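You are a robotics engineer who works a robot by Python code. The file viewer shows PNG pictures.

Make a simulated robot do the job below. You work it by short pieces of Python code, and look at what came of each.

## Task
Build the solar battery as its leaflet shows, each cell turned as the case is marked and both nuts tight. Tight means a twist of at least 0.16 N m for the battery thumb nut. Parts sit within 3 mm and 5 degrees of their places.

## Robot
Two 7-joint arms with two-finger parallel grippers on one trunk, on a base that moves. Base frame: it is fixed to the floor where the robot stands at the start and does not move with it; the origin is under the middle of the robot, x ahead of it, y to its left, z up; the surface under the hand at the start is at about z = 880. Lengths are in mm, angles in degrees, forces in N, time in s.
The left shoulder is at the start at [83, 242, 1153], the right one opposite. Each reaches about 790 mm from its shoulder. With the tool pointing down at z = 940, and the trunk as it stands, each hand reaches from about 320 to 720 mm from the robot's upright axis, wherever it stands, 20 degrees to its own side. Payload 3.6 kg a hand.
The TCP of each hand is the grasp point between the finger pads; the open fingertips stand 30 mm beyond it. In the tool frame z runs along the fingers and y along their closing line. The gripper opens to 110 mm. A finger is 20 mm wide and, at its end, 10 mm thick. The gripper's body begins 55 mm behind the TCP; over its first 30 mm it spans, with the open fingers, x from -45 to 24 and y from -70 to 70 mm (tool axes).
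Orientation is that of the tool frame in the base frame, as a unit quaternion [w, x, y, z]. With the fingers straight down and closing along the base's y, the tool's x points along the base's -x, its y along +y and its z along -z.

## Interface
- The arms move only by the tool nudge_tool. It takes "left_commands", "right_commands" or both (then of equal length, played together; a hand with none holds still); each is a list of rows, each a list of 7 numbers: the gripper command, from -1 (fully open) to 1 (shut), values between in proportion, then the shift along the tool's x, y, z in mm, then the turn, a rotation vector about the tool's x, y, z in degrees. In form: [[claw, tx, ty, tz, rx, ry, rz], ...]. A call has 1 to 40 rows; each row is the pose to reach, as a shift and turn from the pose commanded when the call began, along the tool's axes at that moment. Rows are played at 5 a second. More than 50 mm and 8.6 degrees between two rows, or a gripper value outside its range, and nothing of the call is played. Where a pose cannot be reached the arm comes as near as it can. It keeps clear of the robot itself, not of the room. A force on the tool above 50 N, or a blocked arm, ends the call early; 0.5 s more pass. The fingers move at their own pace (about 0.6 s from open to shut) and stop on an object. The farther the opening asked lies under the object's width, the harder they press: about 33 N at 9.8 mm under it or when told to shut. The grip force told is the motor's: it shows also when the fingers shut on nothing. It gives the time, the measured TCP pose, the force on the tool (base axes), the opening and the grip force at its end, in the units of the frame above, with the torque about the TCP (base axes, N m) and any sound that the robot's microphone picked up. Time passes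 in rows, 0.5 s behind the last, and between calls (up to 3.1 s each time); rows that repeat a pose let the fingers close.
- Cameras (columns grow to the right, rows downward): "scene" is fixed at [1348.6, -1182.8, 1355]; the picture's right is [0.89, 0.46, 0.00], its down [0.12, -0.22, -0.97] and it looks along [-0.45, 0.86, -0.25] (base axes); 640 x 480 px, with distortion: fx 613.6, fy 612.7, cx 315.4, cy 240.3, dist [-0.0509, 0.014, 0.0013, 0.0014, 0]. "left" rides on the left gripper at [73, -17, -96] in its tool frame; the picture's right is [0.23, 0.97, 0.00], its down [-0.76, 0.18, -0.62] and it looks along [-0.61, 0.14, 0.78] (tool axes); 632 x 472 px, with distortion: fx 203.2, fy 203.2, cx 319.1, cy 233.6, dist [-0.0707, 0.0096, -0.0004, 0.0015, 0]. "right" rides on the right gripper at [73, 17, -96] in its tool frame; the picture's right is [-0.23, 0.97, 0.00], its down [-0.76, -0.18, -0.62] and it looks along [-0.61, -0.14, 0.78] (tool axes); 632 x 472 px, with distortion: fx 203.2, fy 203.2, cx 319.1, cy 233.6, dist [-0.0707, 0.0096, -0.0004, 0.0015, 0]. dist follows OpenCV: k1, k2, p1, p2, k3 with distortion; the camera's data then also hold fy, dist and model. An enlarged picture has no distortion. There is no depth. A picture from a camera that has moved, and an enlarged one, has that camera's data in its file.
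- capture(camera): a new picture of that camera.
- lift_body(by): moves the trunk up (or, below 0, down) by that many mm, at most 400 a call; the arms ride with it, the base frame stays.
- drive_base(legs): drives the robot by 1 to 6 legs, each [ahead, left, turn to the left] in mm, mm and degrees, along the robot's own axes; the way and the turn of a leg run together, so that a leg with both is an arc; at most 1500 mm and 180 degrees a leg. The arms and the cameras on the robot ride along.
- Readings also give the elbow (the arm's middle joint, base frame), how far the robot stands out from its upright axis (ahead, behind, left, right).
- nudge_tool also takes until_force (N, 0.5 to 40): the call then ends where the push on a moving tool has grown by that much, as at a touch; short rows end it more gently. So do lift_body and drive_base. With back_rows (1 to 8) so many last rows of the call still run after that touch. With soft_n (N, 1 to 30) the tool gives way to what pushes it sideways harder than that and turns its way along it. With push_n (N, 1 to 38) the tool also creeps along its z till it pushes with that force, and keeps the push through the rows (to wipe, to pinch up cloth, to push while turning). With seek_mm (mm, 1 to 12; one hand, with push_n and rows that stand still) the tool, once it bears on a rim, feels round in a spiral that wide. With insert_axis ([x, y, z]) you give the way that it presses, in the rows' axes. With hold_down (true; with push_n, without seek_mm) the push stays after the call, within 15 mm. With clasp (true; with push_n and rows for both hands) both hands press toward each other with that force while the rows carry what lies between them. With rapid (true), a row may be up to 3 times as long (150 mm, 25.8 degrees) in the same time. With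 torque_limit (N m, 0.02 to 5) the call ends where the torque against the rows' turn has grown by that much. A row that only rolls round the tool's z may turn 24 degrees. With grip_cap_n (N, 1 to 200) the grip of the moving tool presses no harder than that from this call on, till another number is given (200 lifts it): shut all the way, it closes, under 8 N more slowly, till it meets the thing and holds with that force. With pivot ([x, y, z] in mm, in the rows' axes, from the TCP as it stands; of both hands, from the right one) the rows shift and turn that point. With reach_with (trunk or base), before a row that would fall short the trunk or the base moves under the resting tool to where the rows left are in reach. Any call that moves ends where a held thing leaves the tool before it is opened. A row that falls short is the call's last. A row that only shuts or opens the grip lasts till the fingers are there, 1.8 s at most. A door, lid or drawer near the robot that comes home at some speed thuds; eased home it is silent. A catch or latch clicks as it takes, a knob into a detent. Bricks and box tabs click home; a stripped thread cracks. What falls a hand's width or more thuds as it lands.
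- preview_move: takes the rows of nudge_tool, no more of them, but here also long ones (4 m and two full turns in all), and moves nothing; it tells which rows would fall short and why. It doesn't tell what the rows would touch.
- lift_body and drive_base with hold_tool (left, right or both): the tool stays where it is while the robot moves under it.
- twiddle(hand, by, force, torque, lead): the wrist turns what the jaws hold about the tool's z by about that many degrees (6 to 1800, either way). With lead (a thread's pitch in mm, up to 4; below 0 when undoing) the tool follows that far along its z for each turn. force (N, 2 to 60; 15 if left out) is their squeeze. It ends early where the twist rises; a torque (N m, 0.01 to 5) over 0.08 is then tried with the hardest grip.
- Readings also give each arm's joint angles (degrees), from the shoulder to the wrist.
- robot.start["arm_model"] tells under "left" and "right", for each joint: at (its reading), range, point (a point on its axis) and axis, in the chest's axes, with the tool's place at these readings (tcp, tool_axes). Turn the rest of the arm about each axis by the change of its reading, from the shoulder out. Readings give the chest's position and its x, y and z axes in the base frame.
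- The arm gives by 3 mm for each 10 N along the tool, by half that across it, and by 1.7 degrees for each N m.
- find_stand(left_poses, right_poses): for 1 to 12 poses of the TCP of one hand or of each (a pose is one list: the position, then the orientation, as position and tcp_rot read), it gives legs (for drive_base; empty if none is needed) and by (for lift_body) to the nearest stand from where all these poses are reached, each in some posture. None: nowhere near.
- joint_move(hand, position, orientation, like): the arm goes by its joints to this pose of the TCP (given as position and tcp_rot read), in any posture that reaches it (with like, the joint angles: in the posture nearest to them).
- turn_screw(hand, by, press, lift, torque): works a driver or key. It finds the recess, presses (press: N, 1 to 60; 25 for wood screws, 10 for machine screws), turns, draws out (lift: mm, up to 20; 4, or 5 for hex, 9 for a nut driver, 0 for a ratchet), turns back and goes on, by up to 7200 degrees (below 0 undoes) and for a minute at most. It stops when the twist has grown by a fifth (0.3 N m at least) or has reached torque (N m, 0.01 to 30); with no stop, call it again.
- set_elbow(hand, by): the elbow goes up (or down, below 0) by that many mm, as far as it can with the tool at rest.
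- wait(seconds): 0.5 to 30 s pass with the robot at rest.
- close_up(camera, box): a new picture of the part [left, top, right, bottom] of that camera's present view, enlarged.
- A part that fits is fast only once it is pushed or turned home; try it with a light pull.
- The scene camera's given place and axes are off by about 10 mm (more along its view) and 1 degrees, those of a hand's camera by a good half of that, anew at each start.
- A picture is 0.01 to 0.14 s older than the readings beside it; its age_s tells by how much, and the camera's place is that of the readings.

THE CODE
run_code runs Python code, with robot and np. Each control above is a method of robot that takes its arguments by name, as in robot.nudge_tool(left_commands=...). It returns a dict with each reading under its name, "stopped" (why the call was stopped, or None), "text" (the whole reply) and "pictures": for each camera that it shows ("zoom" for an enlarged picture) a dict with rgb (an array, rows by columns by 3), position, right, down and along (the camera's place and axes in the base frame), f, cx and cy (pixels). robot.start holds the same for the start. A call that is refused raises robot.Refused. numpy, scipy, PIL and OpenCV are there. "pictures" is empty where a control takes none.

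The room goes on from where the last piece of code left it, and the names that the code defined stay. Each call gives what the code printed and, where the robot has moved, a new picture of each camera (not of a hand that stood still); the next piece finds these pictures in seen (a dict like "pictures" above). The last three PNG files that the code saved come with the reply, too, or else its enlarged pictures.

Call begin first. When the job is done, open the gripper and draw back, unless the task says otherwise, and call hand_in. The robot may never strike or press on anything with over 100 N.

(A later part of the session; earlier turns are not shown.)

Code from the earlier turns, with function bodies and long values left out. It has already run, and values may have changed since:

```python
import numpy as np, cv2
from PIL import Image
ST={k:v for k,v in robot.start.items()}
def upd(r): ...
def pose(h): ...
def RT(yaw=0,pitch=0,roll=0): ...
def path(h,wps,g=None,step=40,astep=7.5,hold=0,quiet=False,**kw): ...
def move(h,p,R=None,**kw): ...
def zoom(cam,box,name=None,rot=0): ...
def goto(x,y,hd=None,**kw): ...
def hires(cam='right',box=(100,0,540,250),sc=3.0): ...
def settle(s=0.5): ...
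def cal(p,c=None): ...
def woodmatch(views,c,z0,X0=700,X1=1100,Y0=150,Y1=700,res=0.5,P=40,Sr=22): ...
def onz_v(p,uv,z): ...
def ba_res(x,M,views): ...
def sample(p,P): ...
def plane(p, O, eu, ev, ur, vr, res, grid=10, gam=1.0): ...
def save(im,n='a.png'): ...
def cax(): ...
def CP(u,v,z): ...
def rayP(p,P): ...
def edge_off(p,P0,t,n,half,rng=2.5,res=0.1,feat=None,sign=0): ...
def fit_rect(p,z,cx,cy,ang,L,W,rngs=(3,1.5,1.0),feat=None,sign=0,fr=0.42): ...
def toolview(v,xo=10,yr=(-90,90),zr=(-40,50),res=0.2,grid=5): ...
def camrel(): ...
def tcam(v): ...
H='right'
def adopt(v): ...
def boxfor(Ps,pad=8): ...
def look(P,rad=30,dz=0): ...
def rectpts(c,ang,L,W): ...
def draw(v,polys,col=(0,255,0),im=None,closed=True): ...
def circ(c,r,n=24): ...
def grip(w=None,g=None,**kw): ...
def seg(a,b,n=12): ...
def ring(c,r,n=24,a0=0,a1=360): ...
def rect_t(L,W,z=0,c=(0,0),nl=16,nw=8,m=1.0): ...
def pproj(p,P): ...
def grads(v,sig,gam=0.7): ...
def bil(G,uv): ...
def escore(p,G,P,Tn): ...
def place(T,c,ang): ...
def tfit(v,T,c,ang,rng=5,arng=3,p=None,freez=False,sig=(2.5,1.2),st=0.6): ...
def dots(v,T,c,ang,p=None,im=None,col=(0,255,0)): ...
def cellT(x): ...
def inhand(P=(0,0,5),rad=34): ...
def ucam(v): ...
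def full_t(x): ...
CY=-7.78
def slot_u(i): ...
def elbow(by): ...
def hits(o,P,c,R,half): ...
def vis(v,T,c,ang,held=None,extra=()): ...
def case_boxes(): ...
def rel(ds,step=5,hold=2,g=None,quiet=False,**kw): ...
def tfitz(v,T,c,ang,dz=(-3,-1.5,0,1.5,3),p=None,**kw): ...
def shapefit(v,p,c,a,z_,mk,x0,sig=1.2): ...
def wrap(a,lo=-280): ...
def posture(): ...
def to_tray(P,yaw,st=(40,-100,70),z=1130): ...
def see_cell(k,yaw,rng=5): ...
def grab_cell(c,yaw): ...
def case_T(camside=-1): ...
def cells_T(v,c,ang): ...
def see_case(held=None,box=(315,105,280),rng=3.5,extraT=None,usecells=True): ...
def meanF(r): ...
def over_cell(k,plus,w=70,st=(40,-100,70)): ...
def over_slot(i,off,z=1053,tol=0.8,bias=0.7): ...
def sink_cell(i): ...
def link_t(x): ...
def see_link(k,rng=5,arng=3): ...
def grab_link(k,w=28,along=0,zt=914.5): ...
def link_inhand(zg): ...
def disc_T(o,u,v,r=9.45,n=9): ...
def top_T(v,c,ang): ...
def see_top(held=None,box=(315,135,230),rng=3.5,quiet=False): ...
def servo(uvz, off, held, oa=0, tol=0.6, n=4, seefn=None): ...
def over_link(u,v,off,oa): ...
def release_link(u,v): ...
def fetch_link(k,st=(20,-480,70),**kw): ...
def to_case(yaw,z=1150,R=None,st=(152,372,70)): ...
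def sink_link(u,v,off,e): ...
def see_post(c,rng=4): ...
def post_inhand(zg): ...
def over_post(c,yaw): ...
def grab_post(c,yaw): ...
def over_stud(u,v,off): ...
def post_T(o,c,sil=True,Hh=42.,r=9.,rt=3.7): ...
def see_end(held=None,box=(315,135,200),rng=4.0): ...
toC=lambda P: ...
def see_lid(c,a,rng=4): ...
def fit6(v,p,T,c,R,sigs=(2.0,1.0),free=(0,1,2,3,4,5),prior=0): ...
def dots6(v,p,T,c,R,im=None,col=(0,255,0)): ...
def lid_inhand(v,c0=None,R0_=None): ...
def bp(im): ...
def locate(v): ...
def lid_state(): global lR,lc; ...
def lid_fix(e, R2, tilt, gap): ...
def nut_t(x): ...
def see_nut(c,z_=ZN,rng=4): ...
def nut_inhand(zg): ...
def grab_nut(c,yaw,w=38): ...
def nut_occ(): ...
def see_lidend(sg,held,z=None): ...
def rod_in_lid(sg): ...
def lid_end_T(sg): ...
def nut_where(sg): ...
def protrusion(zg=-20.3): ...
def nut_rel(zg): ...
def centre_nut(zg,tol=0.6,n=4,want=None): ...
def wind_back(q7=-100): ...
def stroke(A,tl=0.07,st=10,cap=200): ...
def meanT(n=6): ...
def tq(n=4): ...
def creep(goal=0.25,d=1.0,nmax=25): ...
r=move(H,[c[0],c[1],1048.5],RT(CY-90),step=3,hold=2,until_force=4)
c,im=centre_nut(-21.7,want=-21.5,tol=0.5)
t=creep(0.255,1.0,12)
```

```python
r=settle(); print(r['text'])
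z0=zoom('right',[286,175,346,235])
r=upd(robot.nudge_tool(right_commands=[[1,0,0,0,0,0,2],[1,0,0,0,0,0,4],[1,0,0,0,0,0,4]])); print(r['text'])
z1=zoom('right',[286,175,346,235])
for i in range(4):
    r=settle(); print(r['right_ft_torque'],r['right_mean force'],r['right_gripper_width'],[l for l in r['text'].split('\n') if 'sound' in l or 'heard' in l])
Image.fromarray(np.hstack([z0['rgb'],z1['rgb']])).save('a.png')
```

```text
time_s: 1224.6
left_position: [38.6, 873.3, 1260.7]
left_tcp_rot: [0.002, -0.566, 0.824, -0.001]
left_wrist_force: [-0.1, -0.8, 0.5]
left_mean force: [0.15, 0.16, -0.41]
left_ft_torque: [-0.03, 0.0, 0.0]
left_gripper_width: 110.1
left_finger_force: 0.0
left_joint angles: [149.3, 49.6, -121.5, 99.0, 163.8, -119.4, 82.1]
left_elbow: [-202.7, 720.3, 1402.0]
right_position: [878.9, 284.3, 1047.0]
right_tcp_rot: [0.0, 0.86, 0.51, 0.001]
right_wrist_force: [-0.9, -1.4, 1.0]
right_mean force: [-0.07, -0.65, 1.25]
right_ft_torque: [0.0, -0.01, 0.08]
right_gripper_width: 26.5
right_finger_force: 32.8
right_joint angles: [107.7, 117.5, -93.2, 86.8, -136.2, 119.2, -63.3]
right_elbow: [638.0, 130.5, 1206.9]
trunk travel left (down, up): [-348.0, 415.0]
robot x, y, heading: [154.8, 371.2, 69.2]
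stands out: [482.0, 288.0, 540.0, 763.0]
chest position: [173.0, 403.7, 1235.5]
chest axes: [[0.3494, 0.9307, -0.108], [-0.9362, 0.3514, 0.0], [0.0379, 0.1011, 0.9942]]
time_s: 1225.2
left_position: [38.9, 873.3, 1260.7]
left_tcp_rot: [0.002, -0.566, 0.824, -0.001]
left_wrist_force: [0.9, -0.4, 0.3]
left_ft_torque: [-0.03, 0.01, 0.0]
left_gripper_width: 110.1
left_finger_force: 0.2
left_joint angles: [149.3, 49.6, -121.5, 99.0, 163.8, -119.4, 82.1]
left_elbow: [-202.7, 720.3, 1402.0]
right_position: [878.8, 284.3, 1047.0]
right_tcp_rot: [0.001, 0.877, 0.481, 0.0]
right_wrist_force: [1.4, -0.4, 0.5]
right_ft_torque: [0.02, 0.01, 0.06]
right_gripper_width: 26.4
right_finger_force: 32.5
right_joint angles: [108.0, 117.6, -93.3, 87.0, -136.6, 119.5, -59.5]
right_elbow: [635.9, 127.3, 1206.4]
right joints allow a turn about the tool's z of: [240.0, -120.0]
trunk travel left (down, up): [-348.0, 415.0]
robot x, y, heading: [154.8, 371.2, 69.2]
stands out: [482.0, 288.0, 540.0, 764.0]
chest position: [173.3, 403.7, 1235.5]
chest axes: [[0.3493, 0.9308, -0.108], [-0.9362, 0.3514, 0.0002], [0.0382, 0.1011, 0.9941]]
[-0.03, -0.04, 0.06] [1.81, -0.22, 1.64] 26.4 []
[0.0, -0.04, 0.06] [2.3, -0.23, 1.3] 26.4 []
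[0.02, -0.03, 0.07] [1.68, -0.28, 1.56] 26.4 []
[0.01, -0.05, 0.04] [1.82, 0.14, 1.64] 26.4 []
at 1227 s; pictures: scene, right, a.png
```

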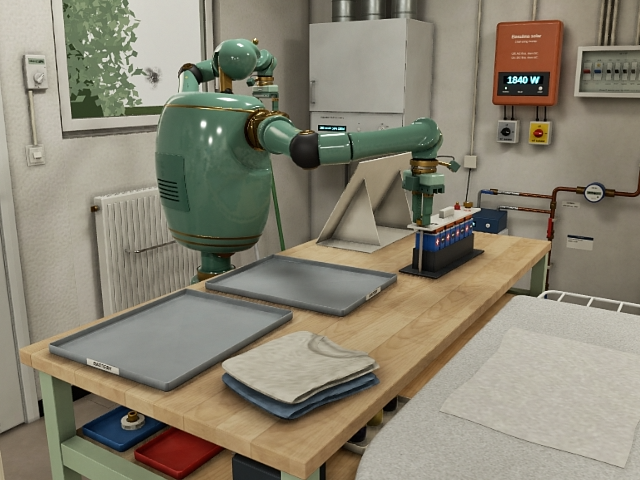

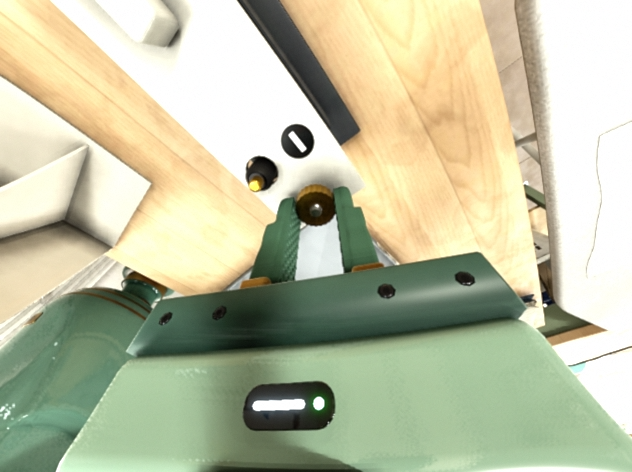

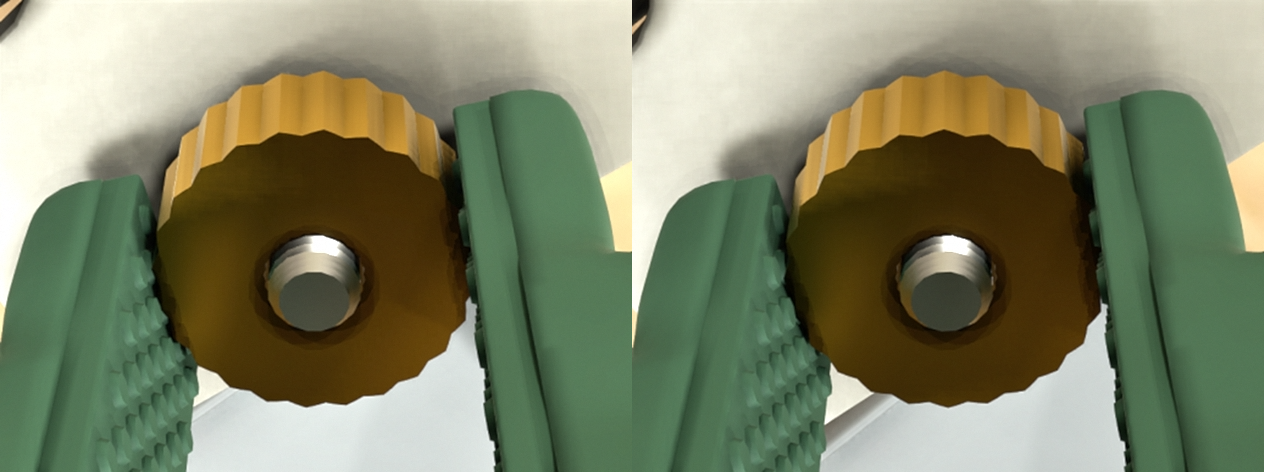

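```python
def flute(z):
    # angle (mod 360/N) of the flutes in the hand frame, from the nut's outline on the upper side
    return z
ims=[]
for k in range(12):
    r=upd(robot.nudge_tool(right_commands=[[1,0,0,0,0,0,1.5]]*2)); t0=r['right_ft_torque'][2]; t,F=tq(2)
    z=zoom('right',[286,175,346,235]); ims.append(z['rgb'][40:200,130:500])
    print(k,'q7',ST['right_joint angles'][6],'Tz',t0,round(t,3),'F',F,'w',ST['right_gripper_width'],[l for l in r['text'].split('\n') if 'sound' in l or 'heard' in l])
    if t>=0.25: break
while len(ims)%2: ims.append(ims[-1]*0)
h=len(ims)//2
Image.fromarray(np.hstack([np.vstack(ims[:h]),np.vstack(ims[h:])])).save('a.png')
```

```text
0 q7 -58.1 Tz 0.05 0.035 F [2.3, -0.22, 1.92] w 26.2 []
1 q7 -56.7 Tz 0.0 0.005 F [-0.27, -0.48, 1.25] w 26.3 []
2 q7 -55.1 Tz -0.02 -0.005 F [2.6, 0.84, 1.7] w 25.9 []
3 q7 -53.6 Tz -0.02 -0.045 F [-0.25, -1.09, 1.21] w 25.9 []
4 q7 -52.0 Tz -0.13 -0.13 F [-0.35, -0.66, 1.19] w 25.6 []
5 q7 -50.4 Tz -0.06 -0.115 F [0.31, 0.21, 1.25] w 25.2 []
6 q7 -49.5 Tz 0.04 0.03 F [2.29, 0.28, 1.07] w 25.2 []
7 q7 -48.1 Tz 0.17 0.175 F [0.15, -0.65, 1.63] w 25.1 []
8 q7 -46.7 Tz 0.27 0.215 F [-0.47, -1.07, 1.13] w 25.1 []
9 q7 -45.3 Tz 0.3 0.255 F [-0.04, -1.14, 1.39] w 25.1 []
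at 1243 s; pictures: scene, right, a.png
```

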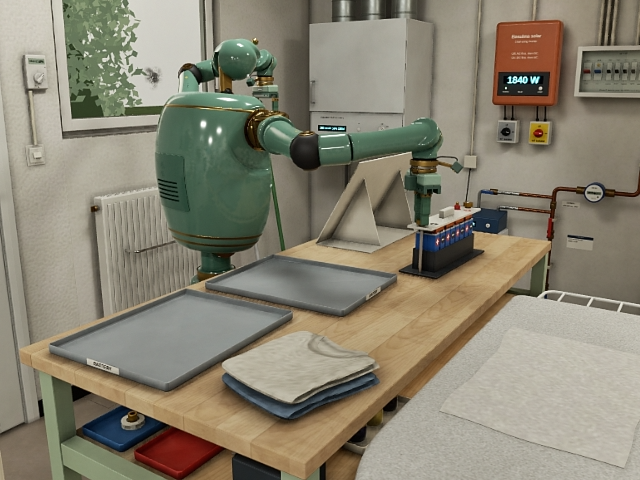

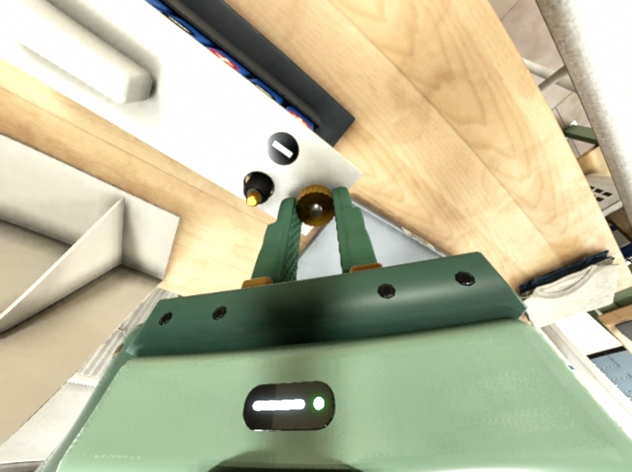

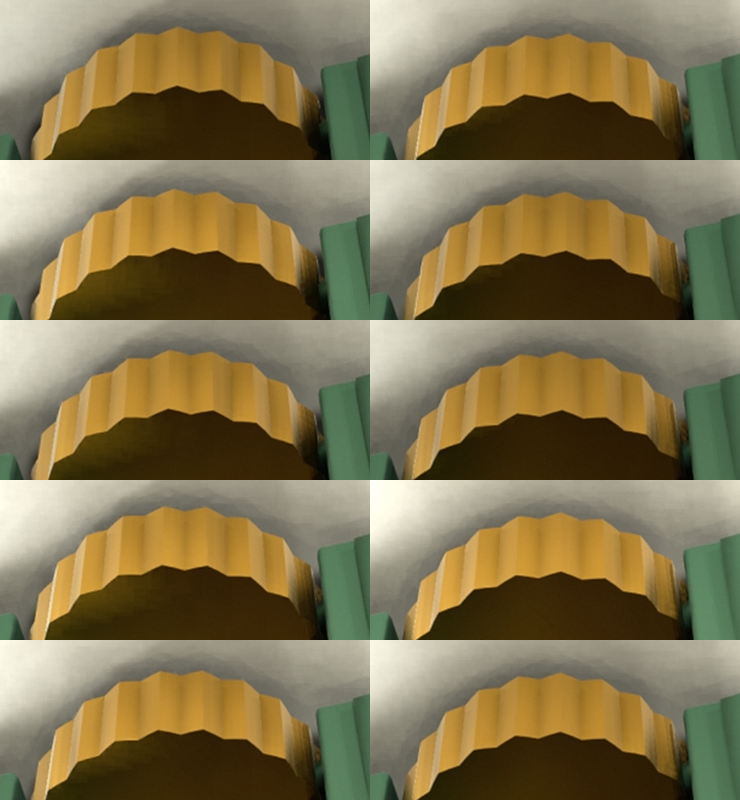

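```python
print(tq(4))
r=upd(robot.nudge_tool(right_commands=[[1,0,0,0,0,0,1.0]]*2)); print(r['right_ft_torque'],tq(6),ST['right_gripper_width'],[l for l in r['text'].split('\n') if 'sound' in l or 'heard' in l])
grip(34); print('zero',tq(4))
h,im=protrusion(); save(im,'a.png')
rel([0,0,50],step=8,hold=1)
zoom('scene',[395,175,502,285],'b.png')
```

```text
(0.27749999999999997, [-0.53, -0.9, 1.11])
[0.04, -0.02, 0.31] (0.26, [-0.59, -0.74, 1.19]) 25.1 []
right t 1248.7 pos [ 877.9  284.2 1046.6] ypr [-138.8    0.2    0.2] F [-0.3, 0.4, -1.2] T [-0.05, -0.01, 0.03] w 34.3 gf 0.1 | stopped: None
   > right_mean force: [0.09, -0.43, 0.11]
zero (-0.0125, [-0.17, 0.02, 0.23])
nut top centre [-0.54, -0.11, -20.3] rod tip above it -2.4 score 5.2
right t 1252.4 pos [ 879.7  285.3 1098. ] ypr [-138.8    0.2    0.2] F [-0.5, 0.0, -0.5] T [-0.03, 0.0, 0.02] w 34.3 gf 0.1 | stopped: None
at 1252 s; pictures: scene, right, a.png, b.png
```

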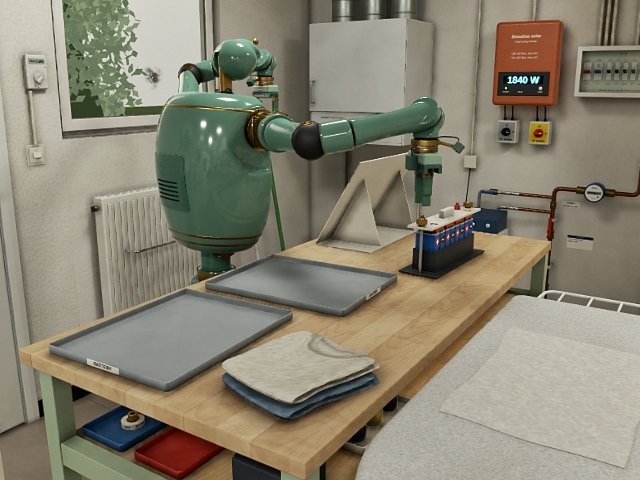

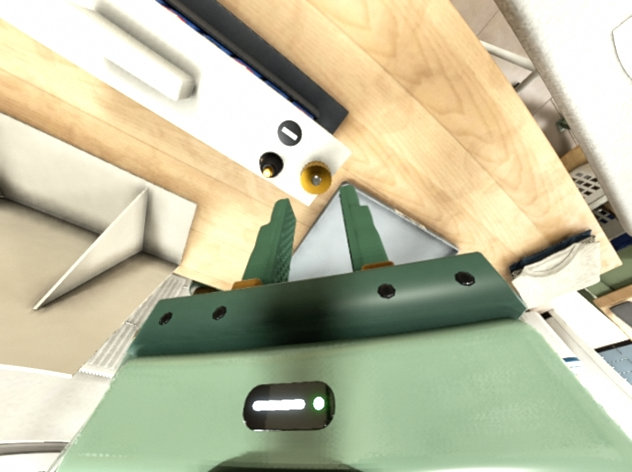

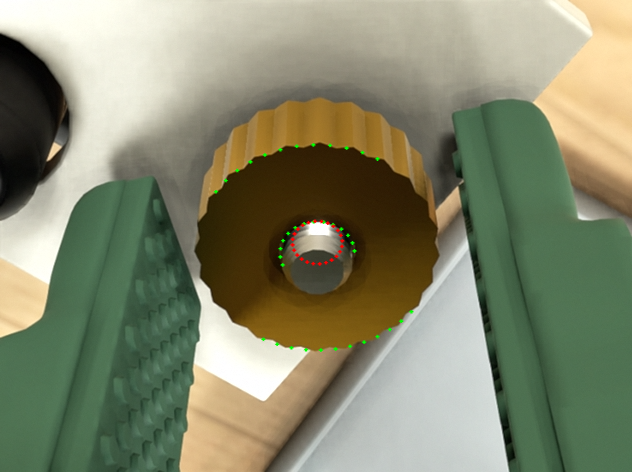

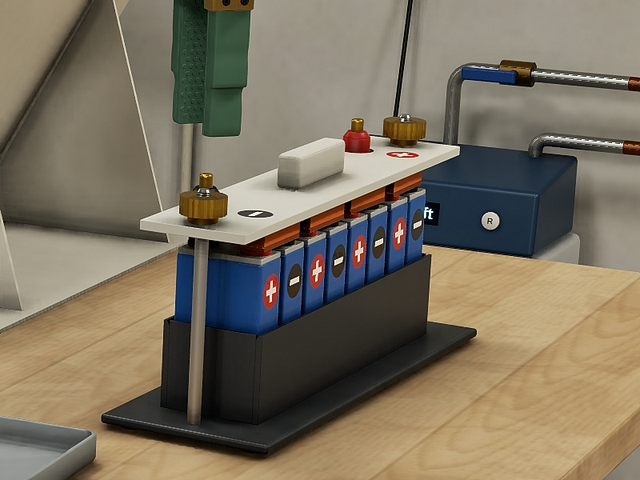

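```python
a=zoom('scene',[410,205,437,230]); b=zoom('scene',[450,190,477,215])
Image.fromarray(np.hstack([a['rgb'],b['rgb']])).save('a.png')
print(ST['right_joint angles'], CP(-150,0,1026.8))
```

```text
[100.5, 116.0, -81.5, 85.7, -138.8, 128.2, -48.4] [ 920.7  581.9 1026.8]
at 1252 s; pictures: a.png
```

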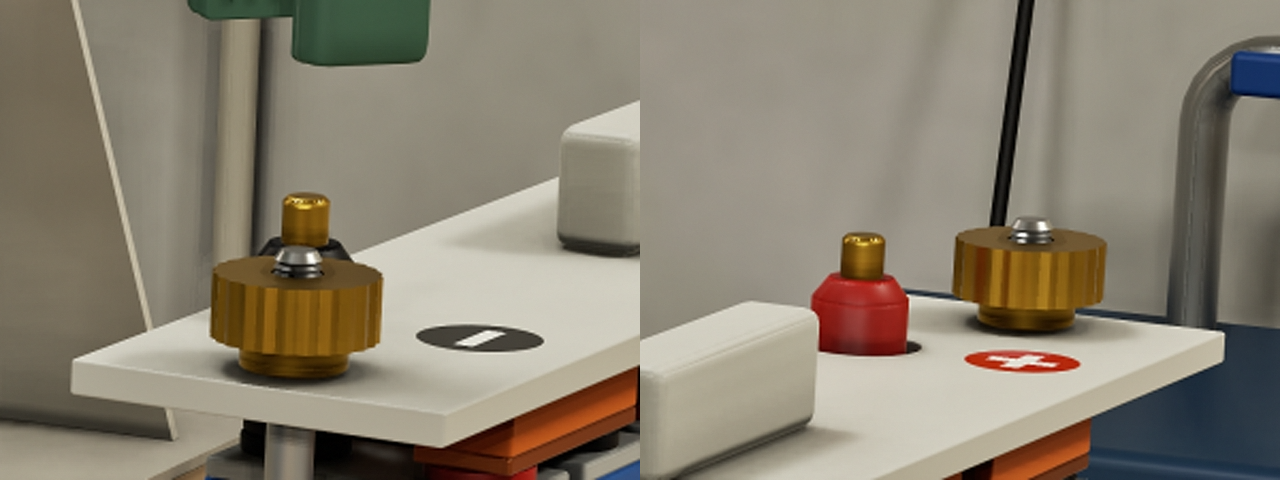

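```python
p,R=pose(H)
move(H,[p[0],p[1],1125],RT(-100),step=10,hold=1)
goto(158,415)
c=CP(-150,0,1026.8)
p,R=pose(H)
move(H,[c[0],c[1],1125],RT(-100),step=15,hold=1); posture()
move(H,[c[0],c[1],1085],RT(-100),step=8,hold=2)
print(ST['right_joint angles'],ST['right_elbow'])
c,im=see_nut(c,1026.8); save(im,'a.png')
```

```text
right t 1254.1 pos [ 878.7  285.5 1124.3] ypr [-99.8   0.1  -0.1] F [0.3, 0.6, 0.3] T [0.03, -0.01, 0.02] w 34.3 gf 0.1 | stopped: None
base [161.8 412.3  69.4] stopped None
right t 1259.5 pos [ 919.8  581.9 1124.4] ypr [-100.1    0.    -0.2] F [0.3, 0.1, 0.3] T [0.01, 0.0, -0.01] w 34.3 gf 0.0 | stopped: None
elbow [717.1, 377.3, 1286.5] [128.4, 72.8, -121.1, 56.8, -121.4, 116.7, -68.0]
right t 1262.9 pos [ 921.   581.4 1083.6] ypr [-100.     0.    -0.2] F [0.3, -0.2, -0.3] T [-0.03, -0.01, -0.05] w 34.3 gf 0.1 | stopped: None
   > right_mean force: [0.09, 0.11, -0.24]
[121.8, 74.6, -119.2, 58.7, -117.3, 109.3, -63.6] [720.3, 371.6, 1268.9]
nut [ 920.1  581.8 1026.8] score 7.03 in tool [ 1.6  0.4 55.5]
at 1263 s; pictures: scene, right, left, a.png
```

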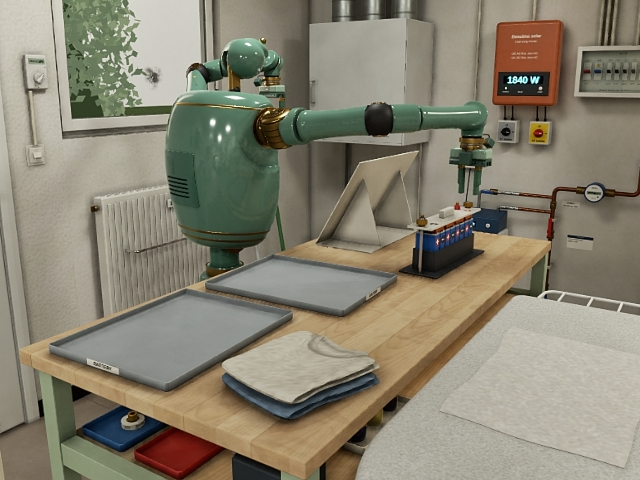

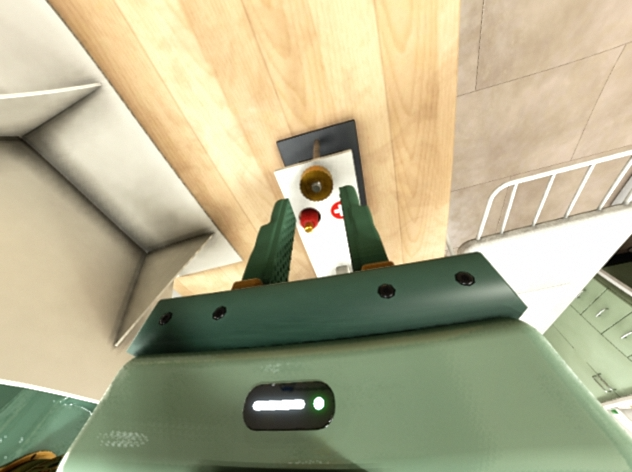

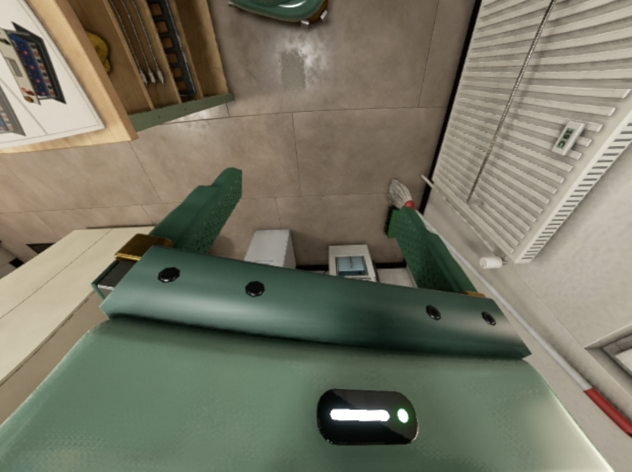

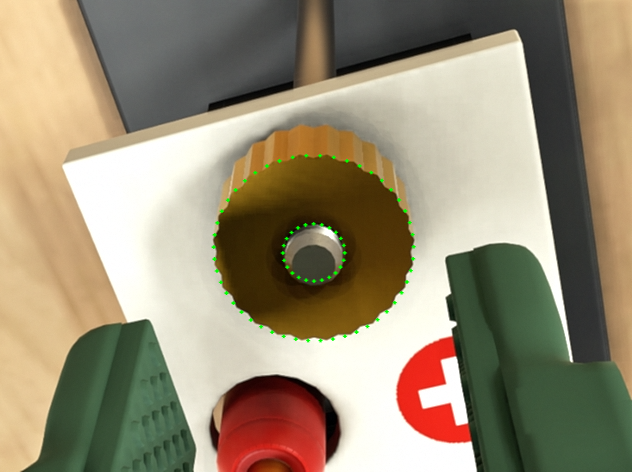

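```python
move(H,[c[0],c[1],1062],RT(-100),step=5,hold=2,until_force=4)
c,im=see_nut(c,1026.8)
move(H,[c[0],c[1],1049.5],RT(-100),step=3,hold=2,until_force=4)
cc,im=centre_nut(-21.7,want=-21.5); save(im,'a.png'); print(pose(H)[0],tq(4))
```

```text
right t 1264.5 pos [ 922.4  582.9 1064.7] ypr [-100.    -0.2    0.1] F [0.3, -0.7, 0.1] T [0.01, 0.01, 0.0] w 34.3 gf 0.1 | stopped: None
   > right_mean force: [-0.04, 0.16, 0.2]
nut [ 920.3  581.  1026.8] score 7.46 in tool [-1.  -0.9 36.8]
right t 1266.1 pos [ 920.7  581.7 1049.7] ypr [-100.     0.1   -0.2] F [0.2, 0.6, -0.1] T [0.03, 0.0, -0.01] w 34.3 gf 0.1 | stopped: None
   > right_mean force: [0.23, -0.2, -0.47]
nut in tool [-0.31, -0.3, -23.07] 7.49
nut in tool [-0.05, -0.18, -22.04] 7.2
[ 919.9  579.7 1047.5] (0.005, [-0.01, -0.35, -0.01])
at 1269 s; pictures: scene, right, a.png
```

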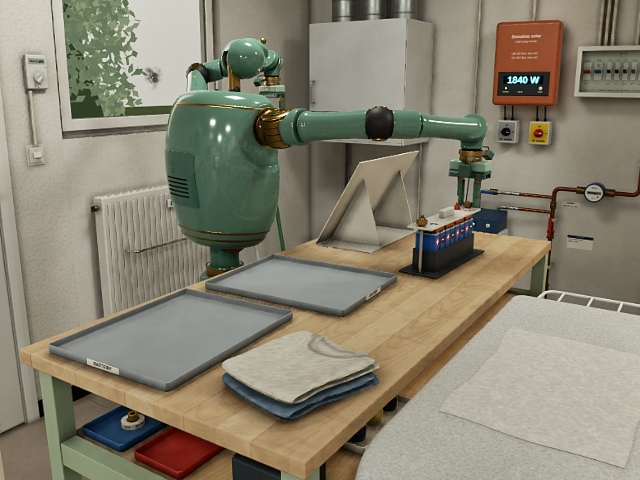

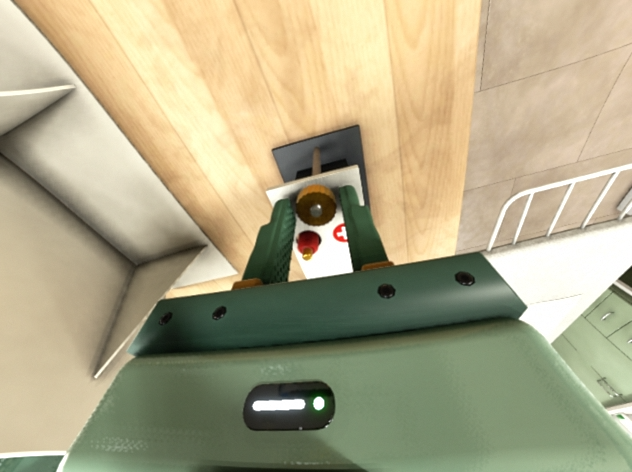

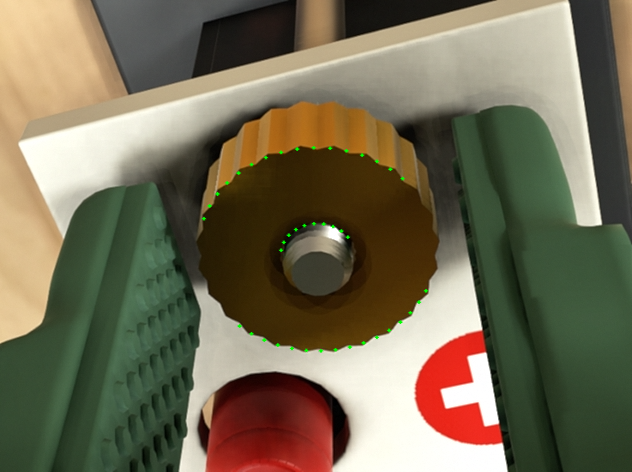

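```python
grip(g=1,grip_cap_n=200); print(tq(4),ST['right_gripper_width'])
z0=zoom('right',[286,175,346,235])
t=creep(0.25,1.0,8)
z1=zoom('right',[286,175,346,235])
Image.fromarray(np.hstack([z0['rgb'],z1['rgb']])).save('a.png')
```

```text
right t 1269.5 pos [ 920.6  581.2 1048.9] ypr [-100.     0.2   -0.1] F [1.7, 0.2, 1.6] T [-0.01, -0.05, 0.04] w 26.2 gf 33.1 | stopped: None
   > right_mean force: [1.16, -0.06, 0.49]
(0.0325, [2.09, -0.16, 0.72]) 26.2
1.0 q7 -59.6 Tz 0.293 F [2.99, -1.73, -0.06] w 26.2 []
2.0 q7 -58.6 Tz 0.293 F [3.95, -1.89, 2.3] w 26.2 []
at 1275 s; pictures: scene, right, a.png
```

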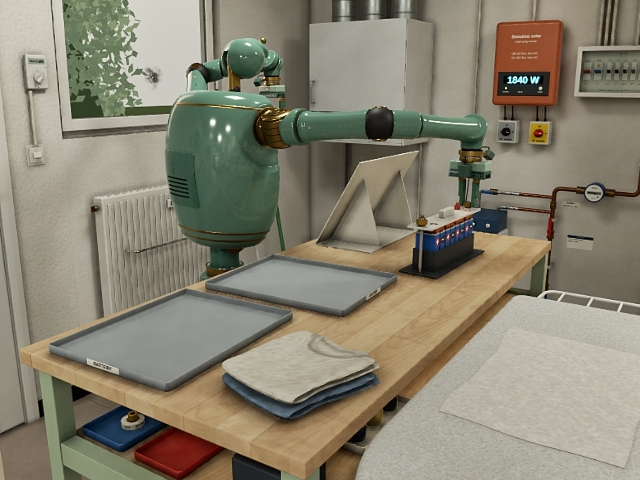

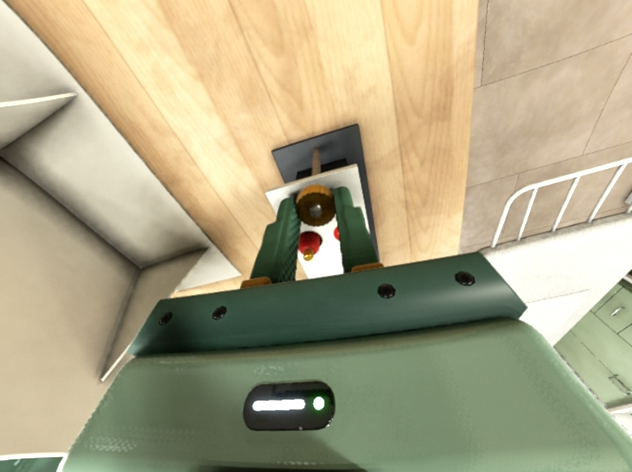

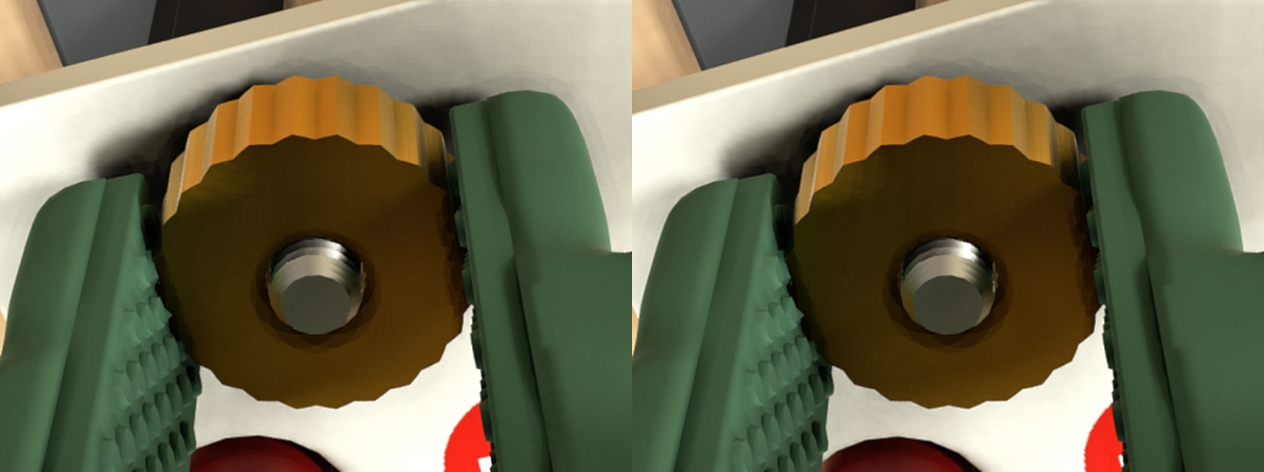

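```python
grip(34); print('zero',tq(3))
rel([0,0,75],step=8,hold=1)
grip(g=-1)
m=CP(0,0,1160)
move(H,[m[0]-10,m[1],1165],RT(-7.8-90),step=15,hold=2); posture()
z=zoom('right',[200,20,440,260],'a.png')
zoom('scene',[395,190,502,285],'b.png')
```

```text
right t 1276.8 pos [ 920.4  581.5 1049.1] ypr [-101.4    0.2   -0.1] F [0.1, -0.1, -0.3] T [0.01, -0.01, 0.02] w 34.1 gf 0.1 | stopped: None
   > right_mean force: [0.55, 0.25, -0.18]
zero (0.01, [0.14, 0.41, 0.37])
right t 1280.8 pos [ 920.3  583.  1123.7] ypr [-102.     0.1   -0.1] F [0.2, 0.4, -0.3] T [0.0, -0.01, 0.01] w 34.1 gf 0.1 | stopped: None
right t 1281.8 pos [ 920.8  583.  1123.3] ypr [-102.     0.3   -0.1] F [0.0, 0.5, -0.3] T [0.01, -0.01, 0.01] w 109.8 gf 0.0 | stopped: None
   > right_mean force: [-0.23, -0.06, 0.1]
right t 1284.6 pos [ 889.8  434.2 1166.1] ypr [-97.9  -0.1   0.2] F [0.5, 0.4, -0.5] T [0.01, 0.0, 0.02] w 109.8 gf 0.1 | stopped: None
   > right_mean force: [-0.25, -0.21, 0.11]
elbow [686.2, 241.1, 1278.2] [67.0, 102.6, -46.9, 79.7, -135.7, 133.3, -82.2]
at 1286 s; pictures: scene, right, a.png, b.png
```

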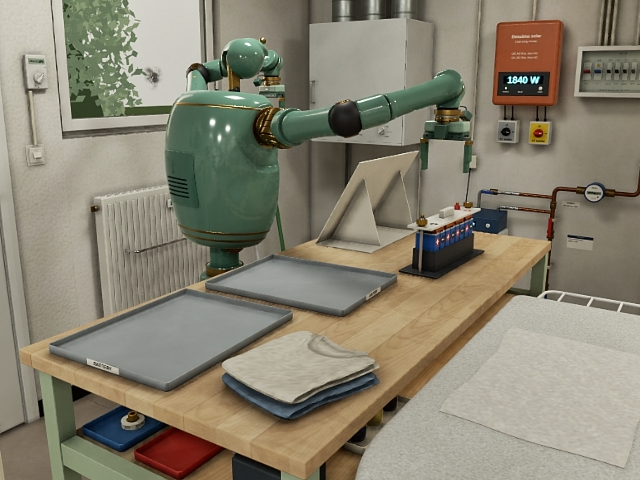

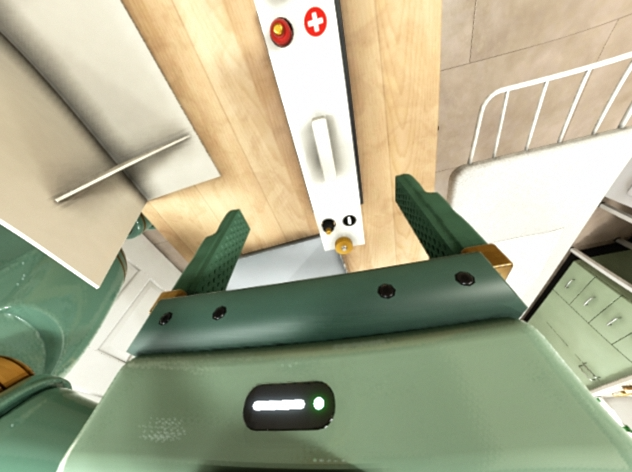

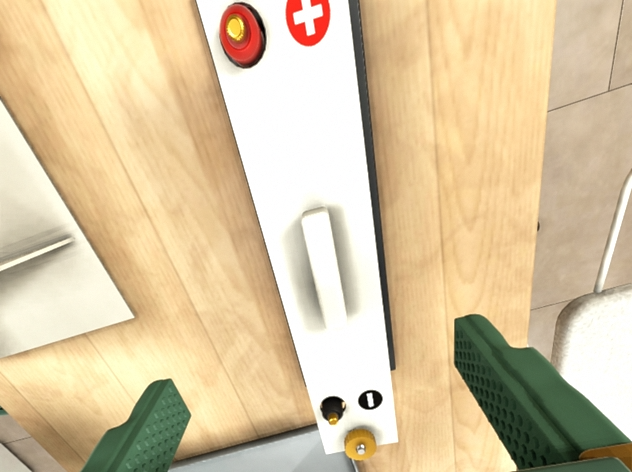

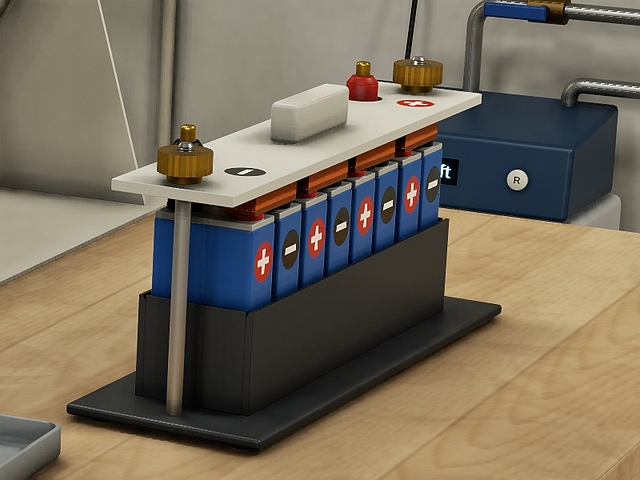

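```python
rel([0,0,30],step=10,hold=1)
r=goto(115,220)
r=upd(robot.wait(seconds=2)); print([l for l in r['text'].split('\n') if 'sound' in l or 'heard' in l], pose(H)[0], ST['right_gripper_width'], ST['left_gripper_width'])
zoom('scene',[395,190,502,285],'b.png')
zoom('right',[180,0,440,200],'a.png')
```

```text
right t 1287.4 pos [ 889.   433.  1193.2] ypr [-97.9  -0.1   0.2] F [0.1, -0.2, -0.1] T [0.0, 0.0, 0.01] w 109.8 gf 0.1 | stopped: None
base [116.5 220.4  69.2] stopped None
[] [ 842.4  244.8 1194.8] 109.8 110.1
at 1292 s; pictures: scene, right, left, b.png, a.png
```

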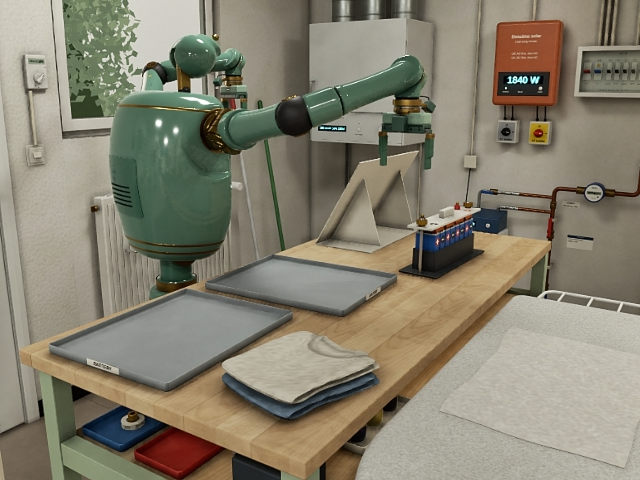

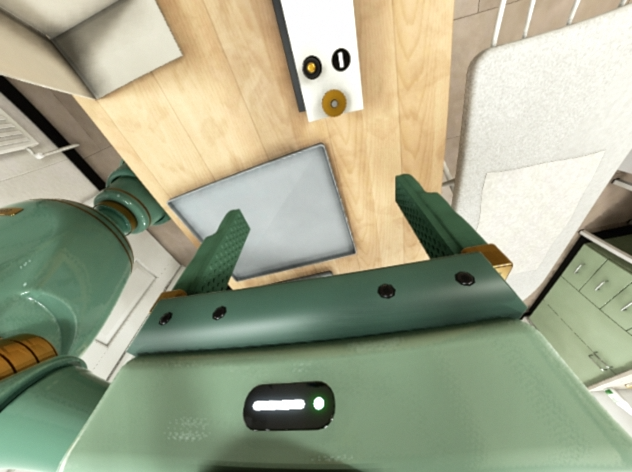

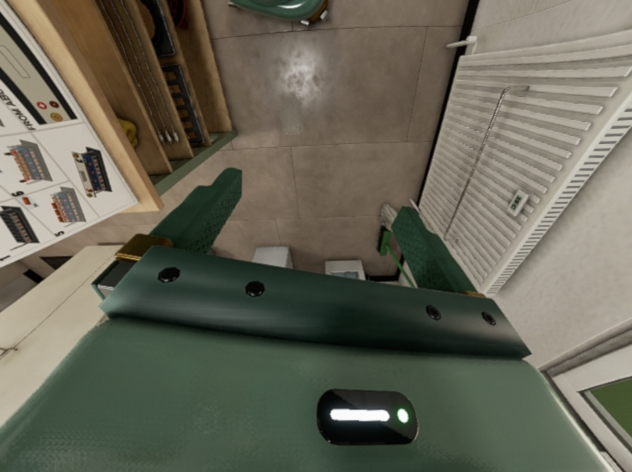

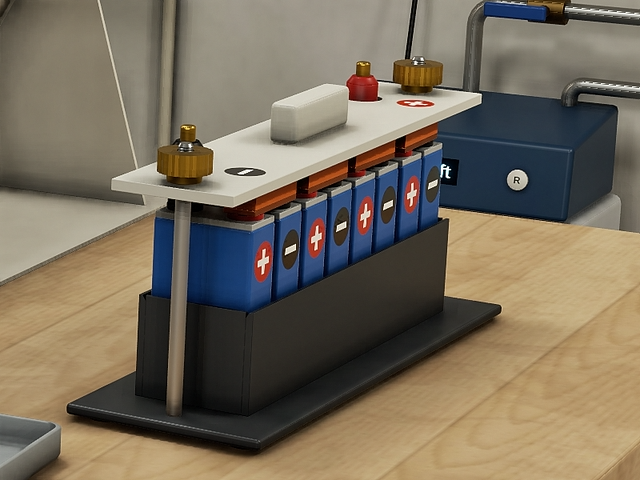

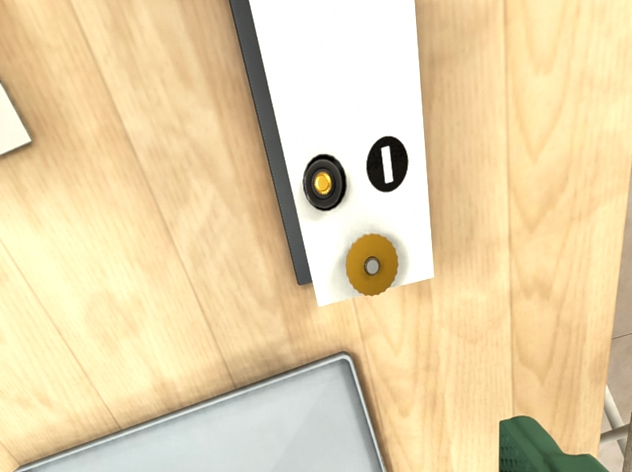

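Request:
hand_in()

```text
Handed in.
```

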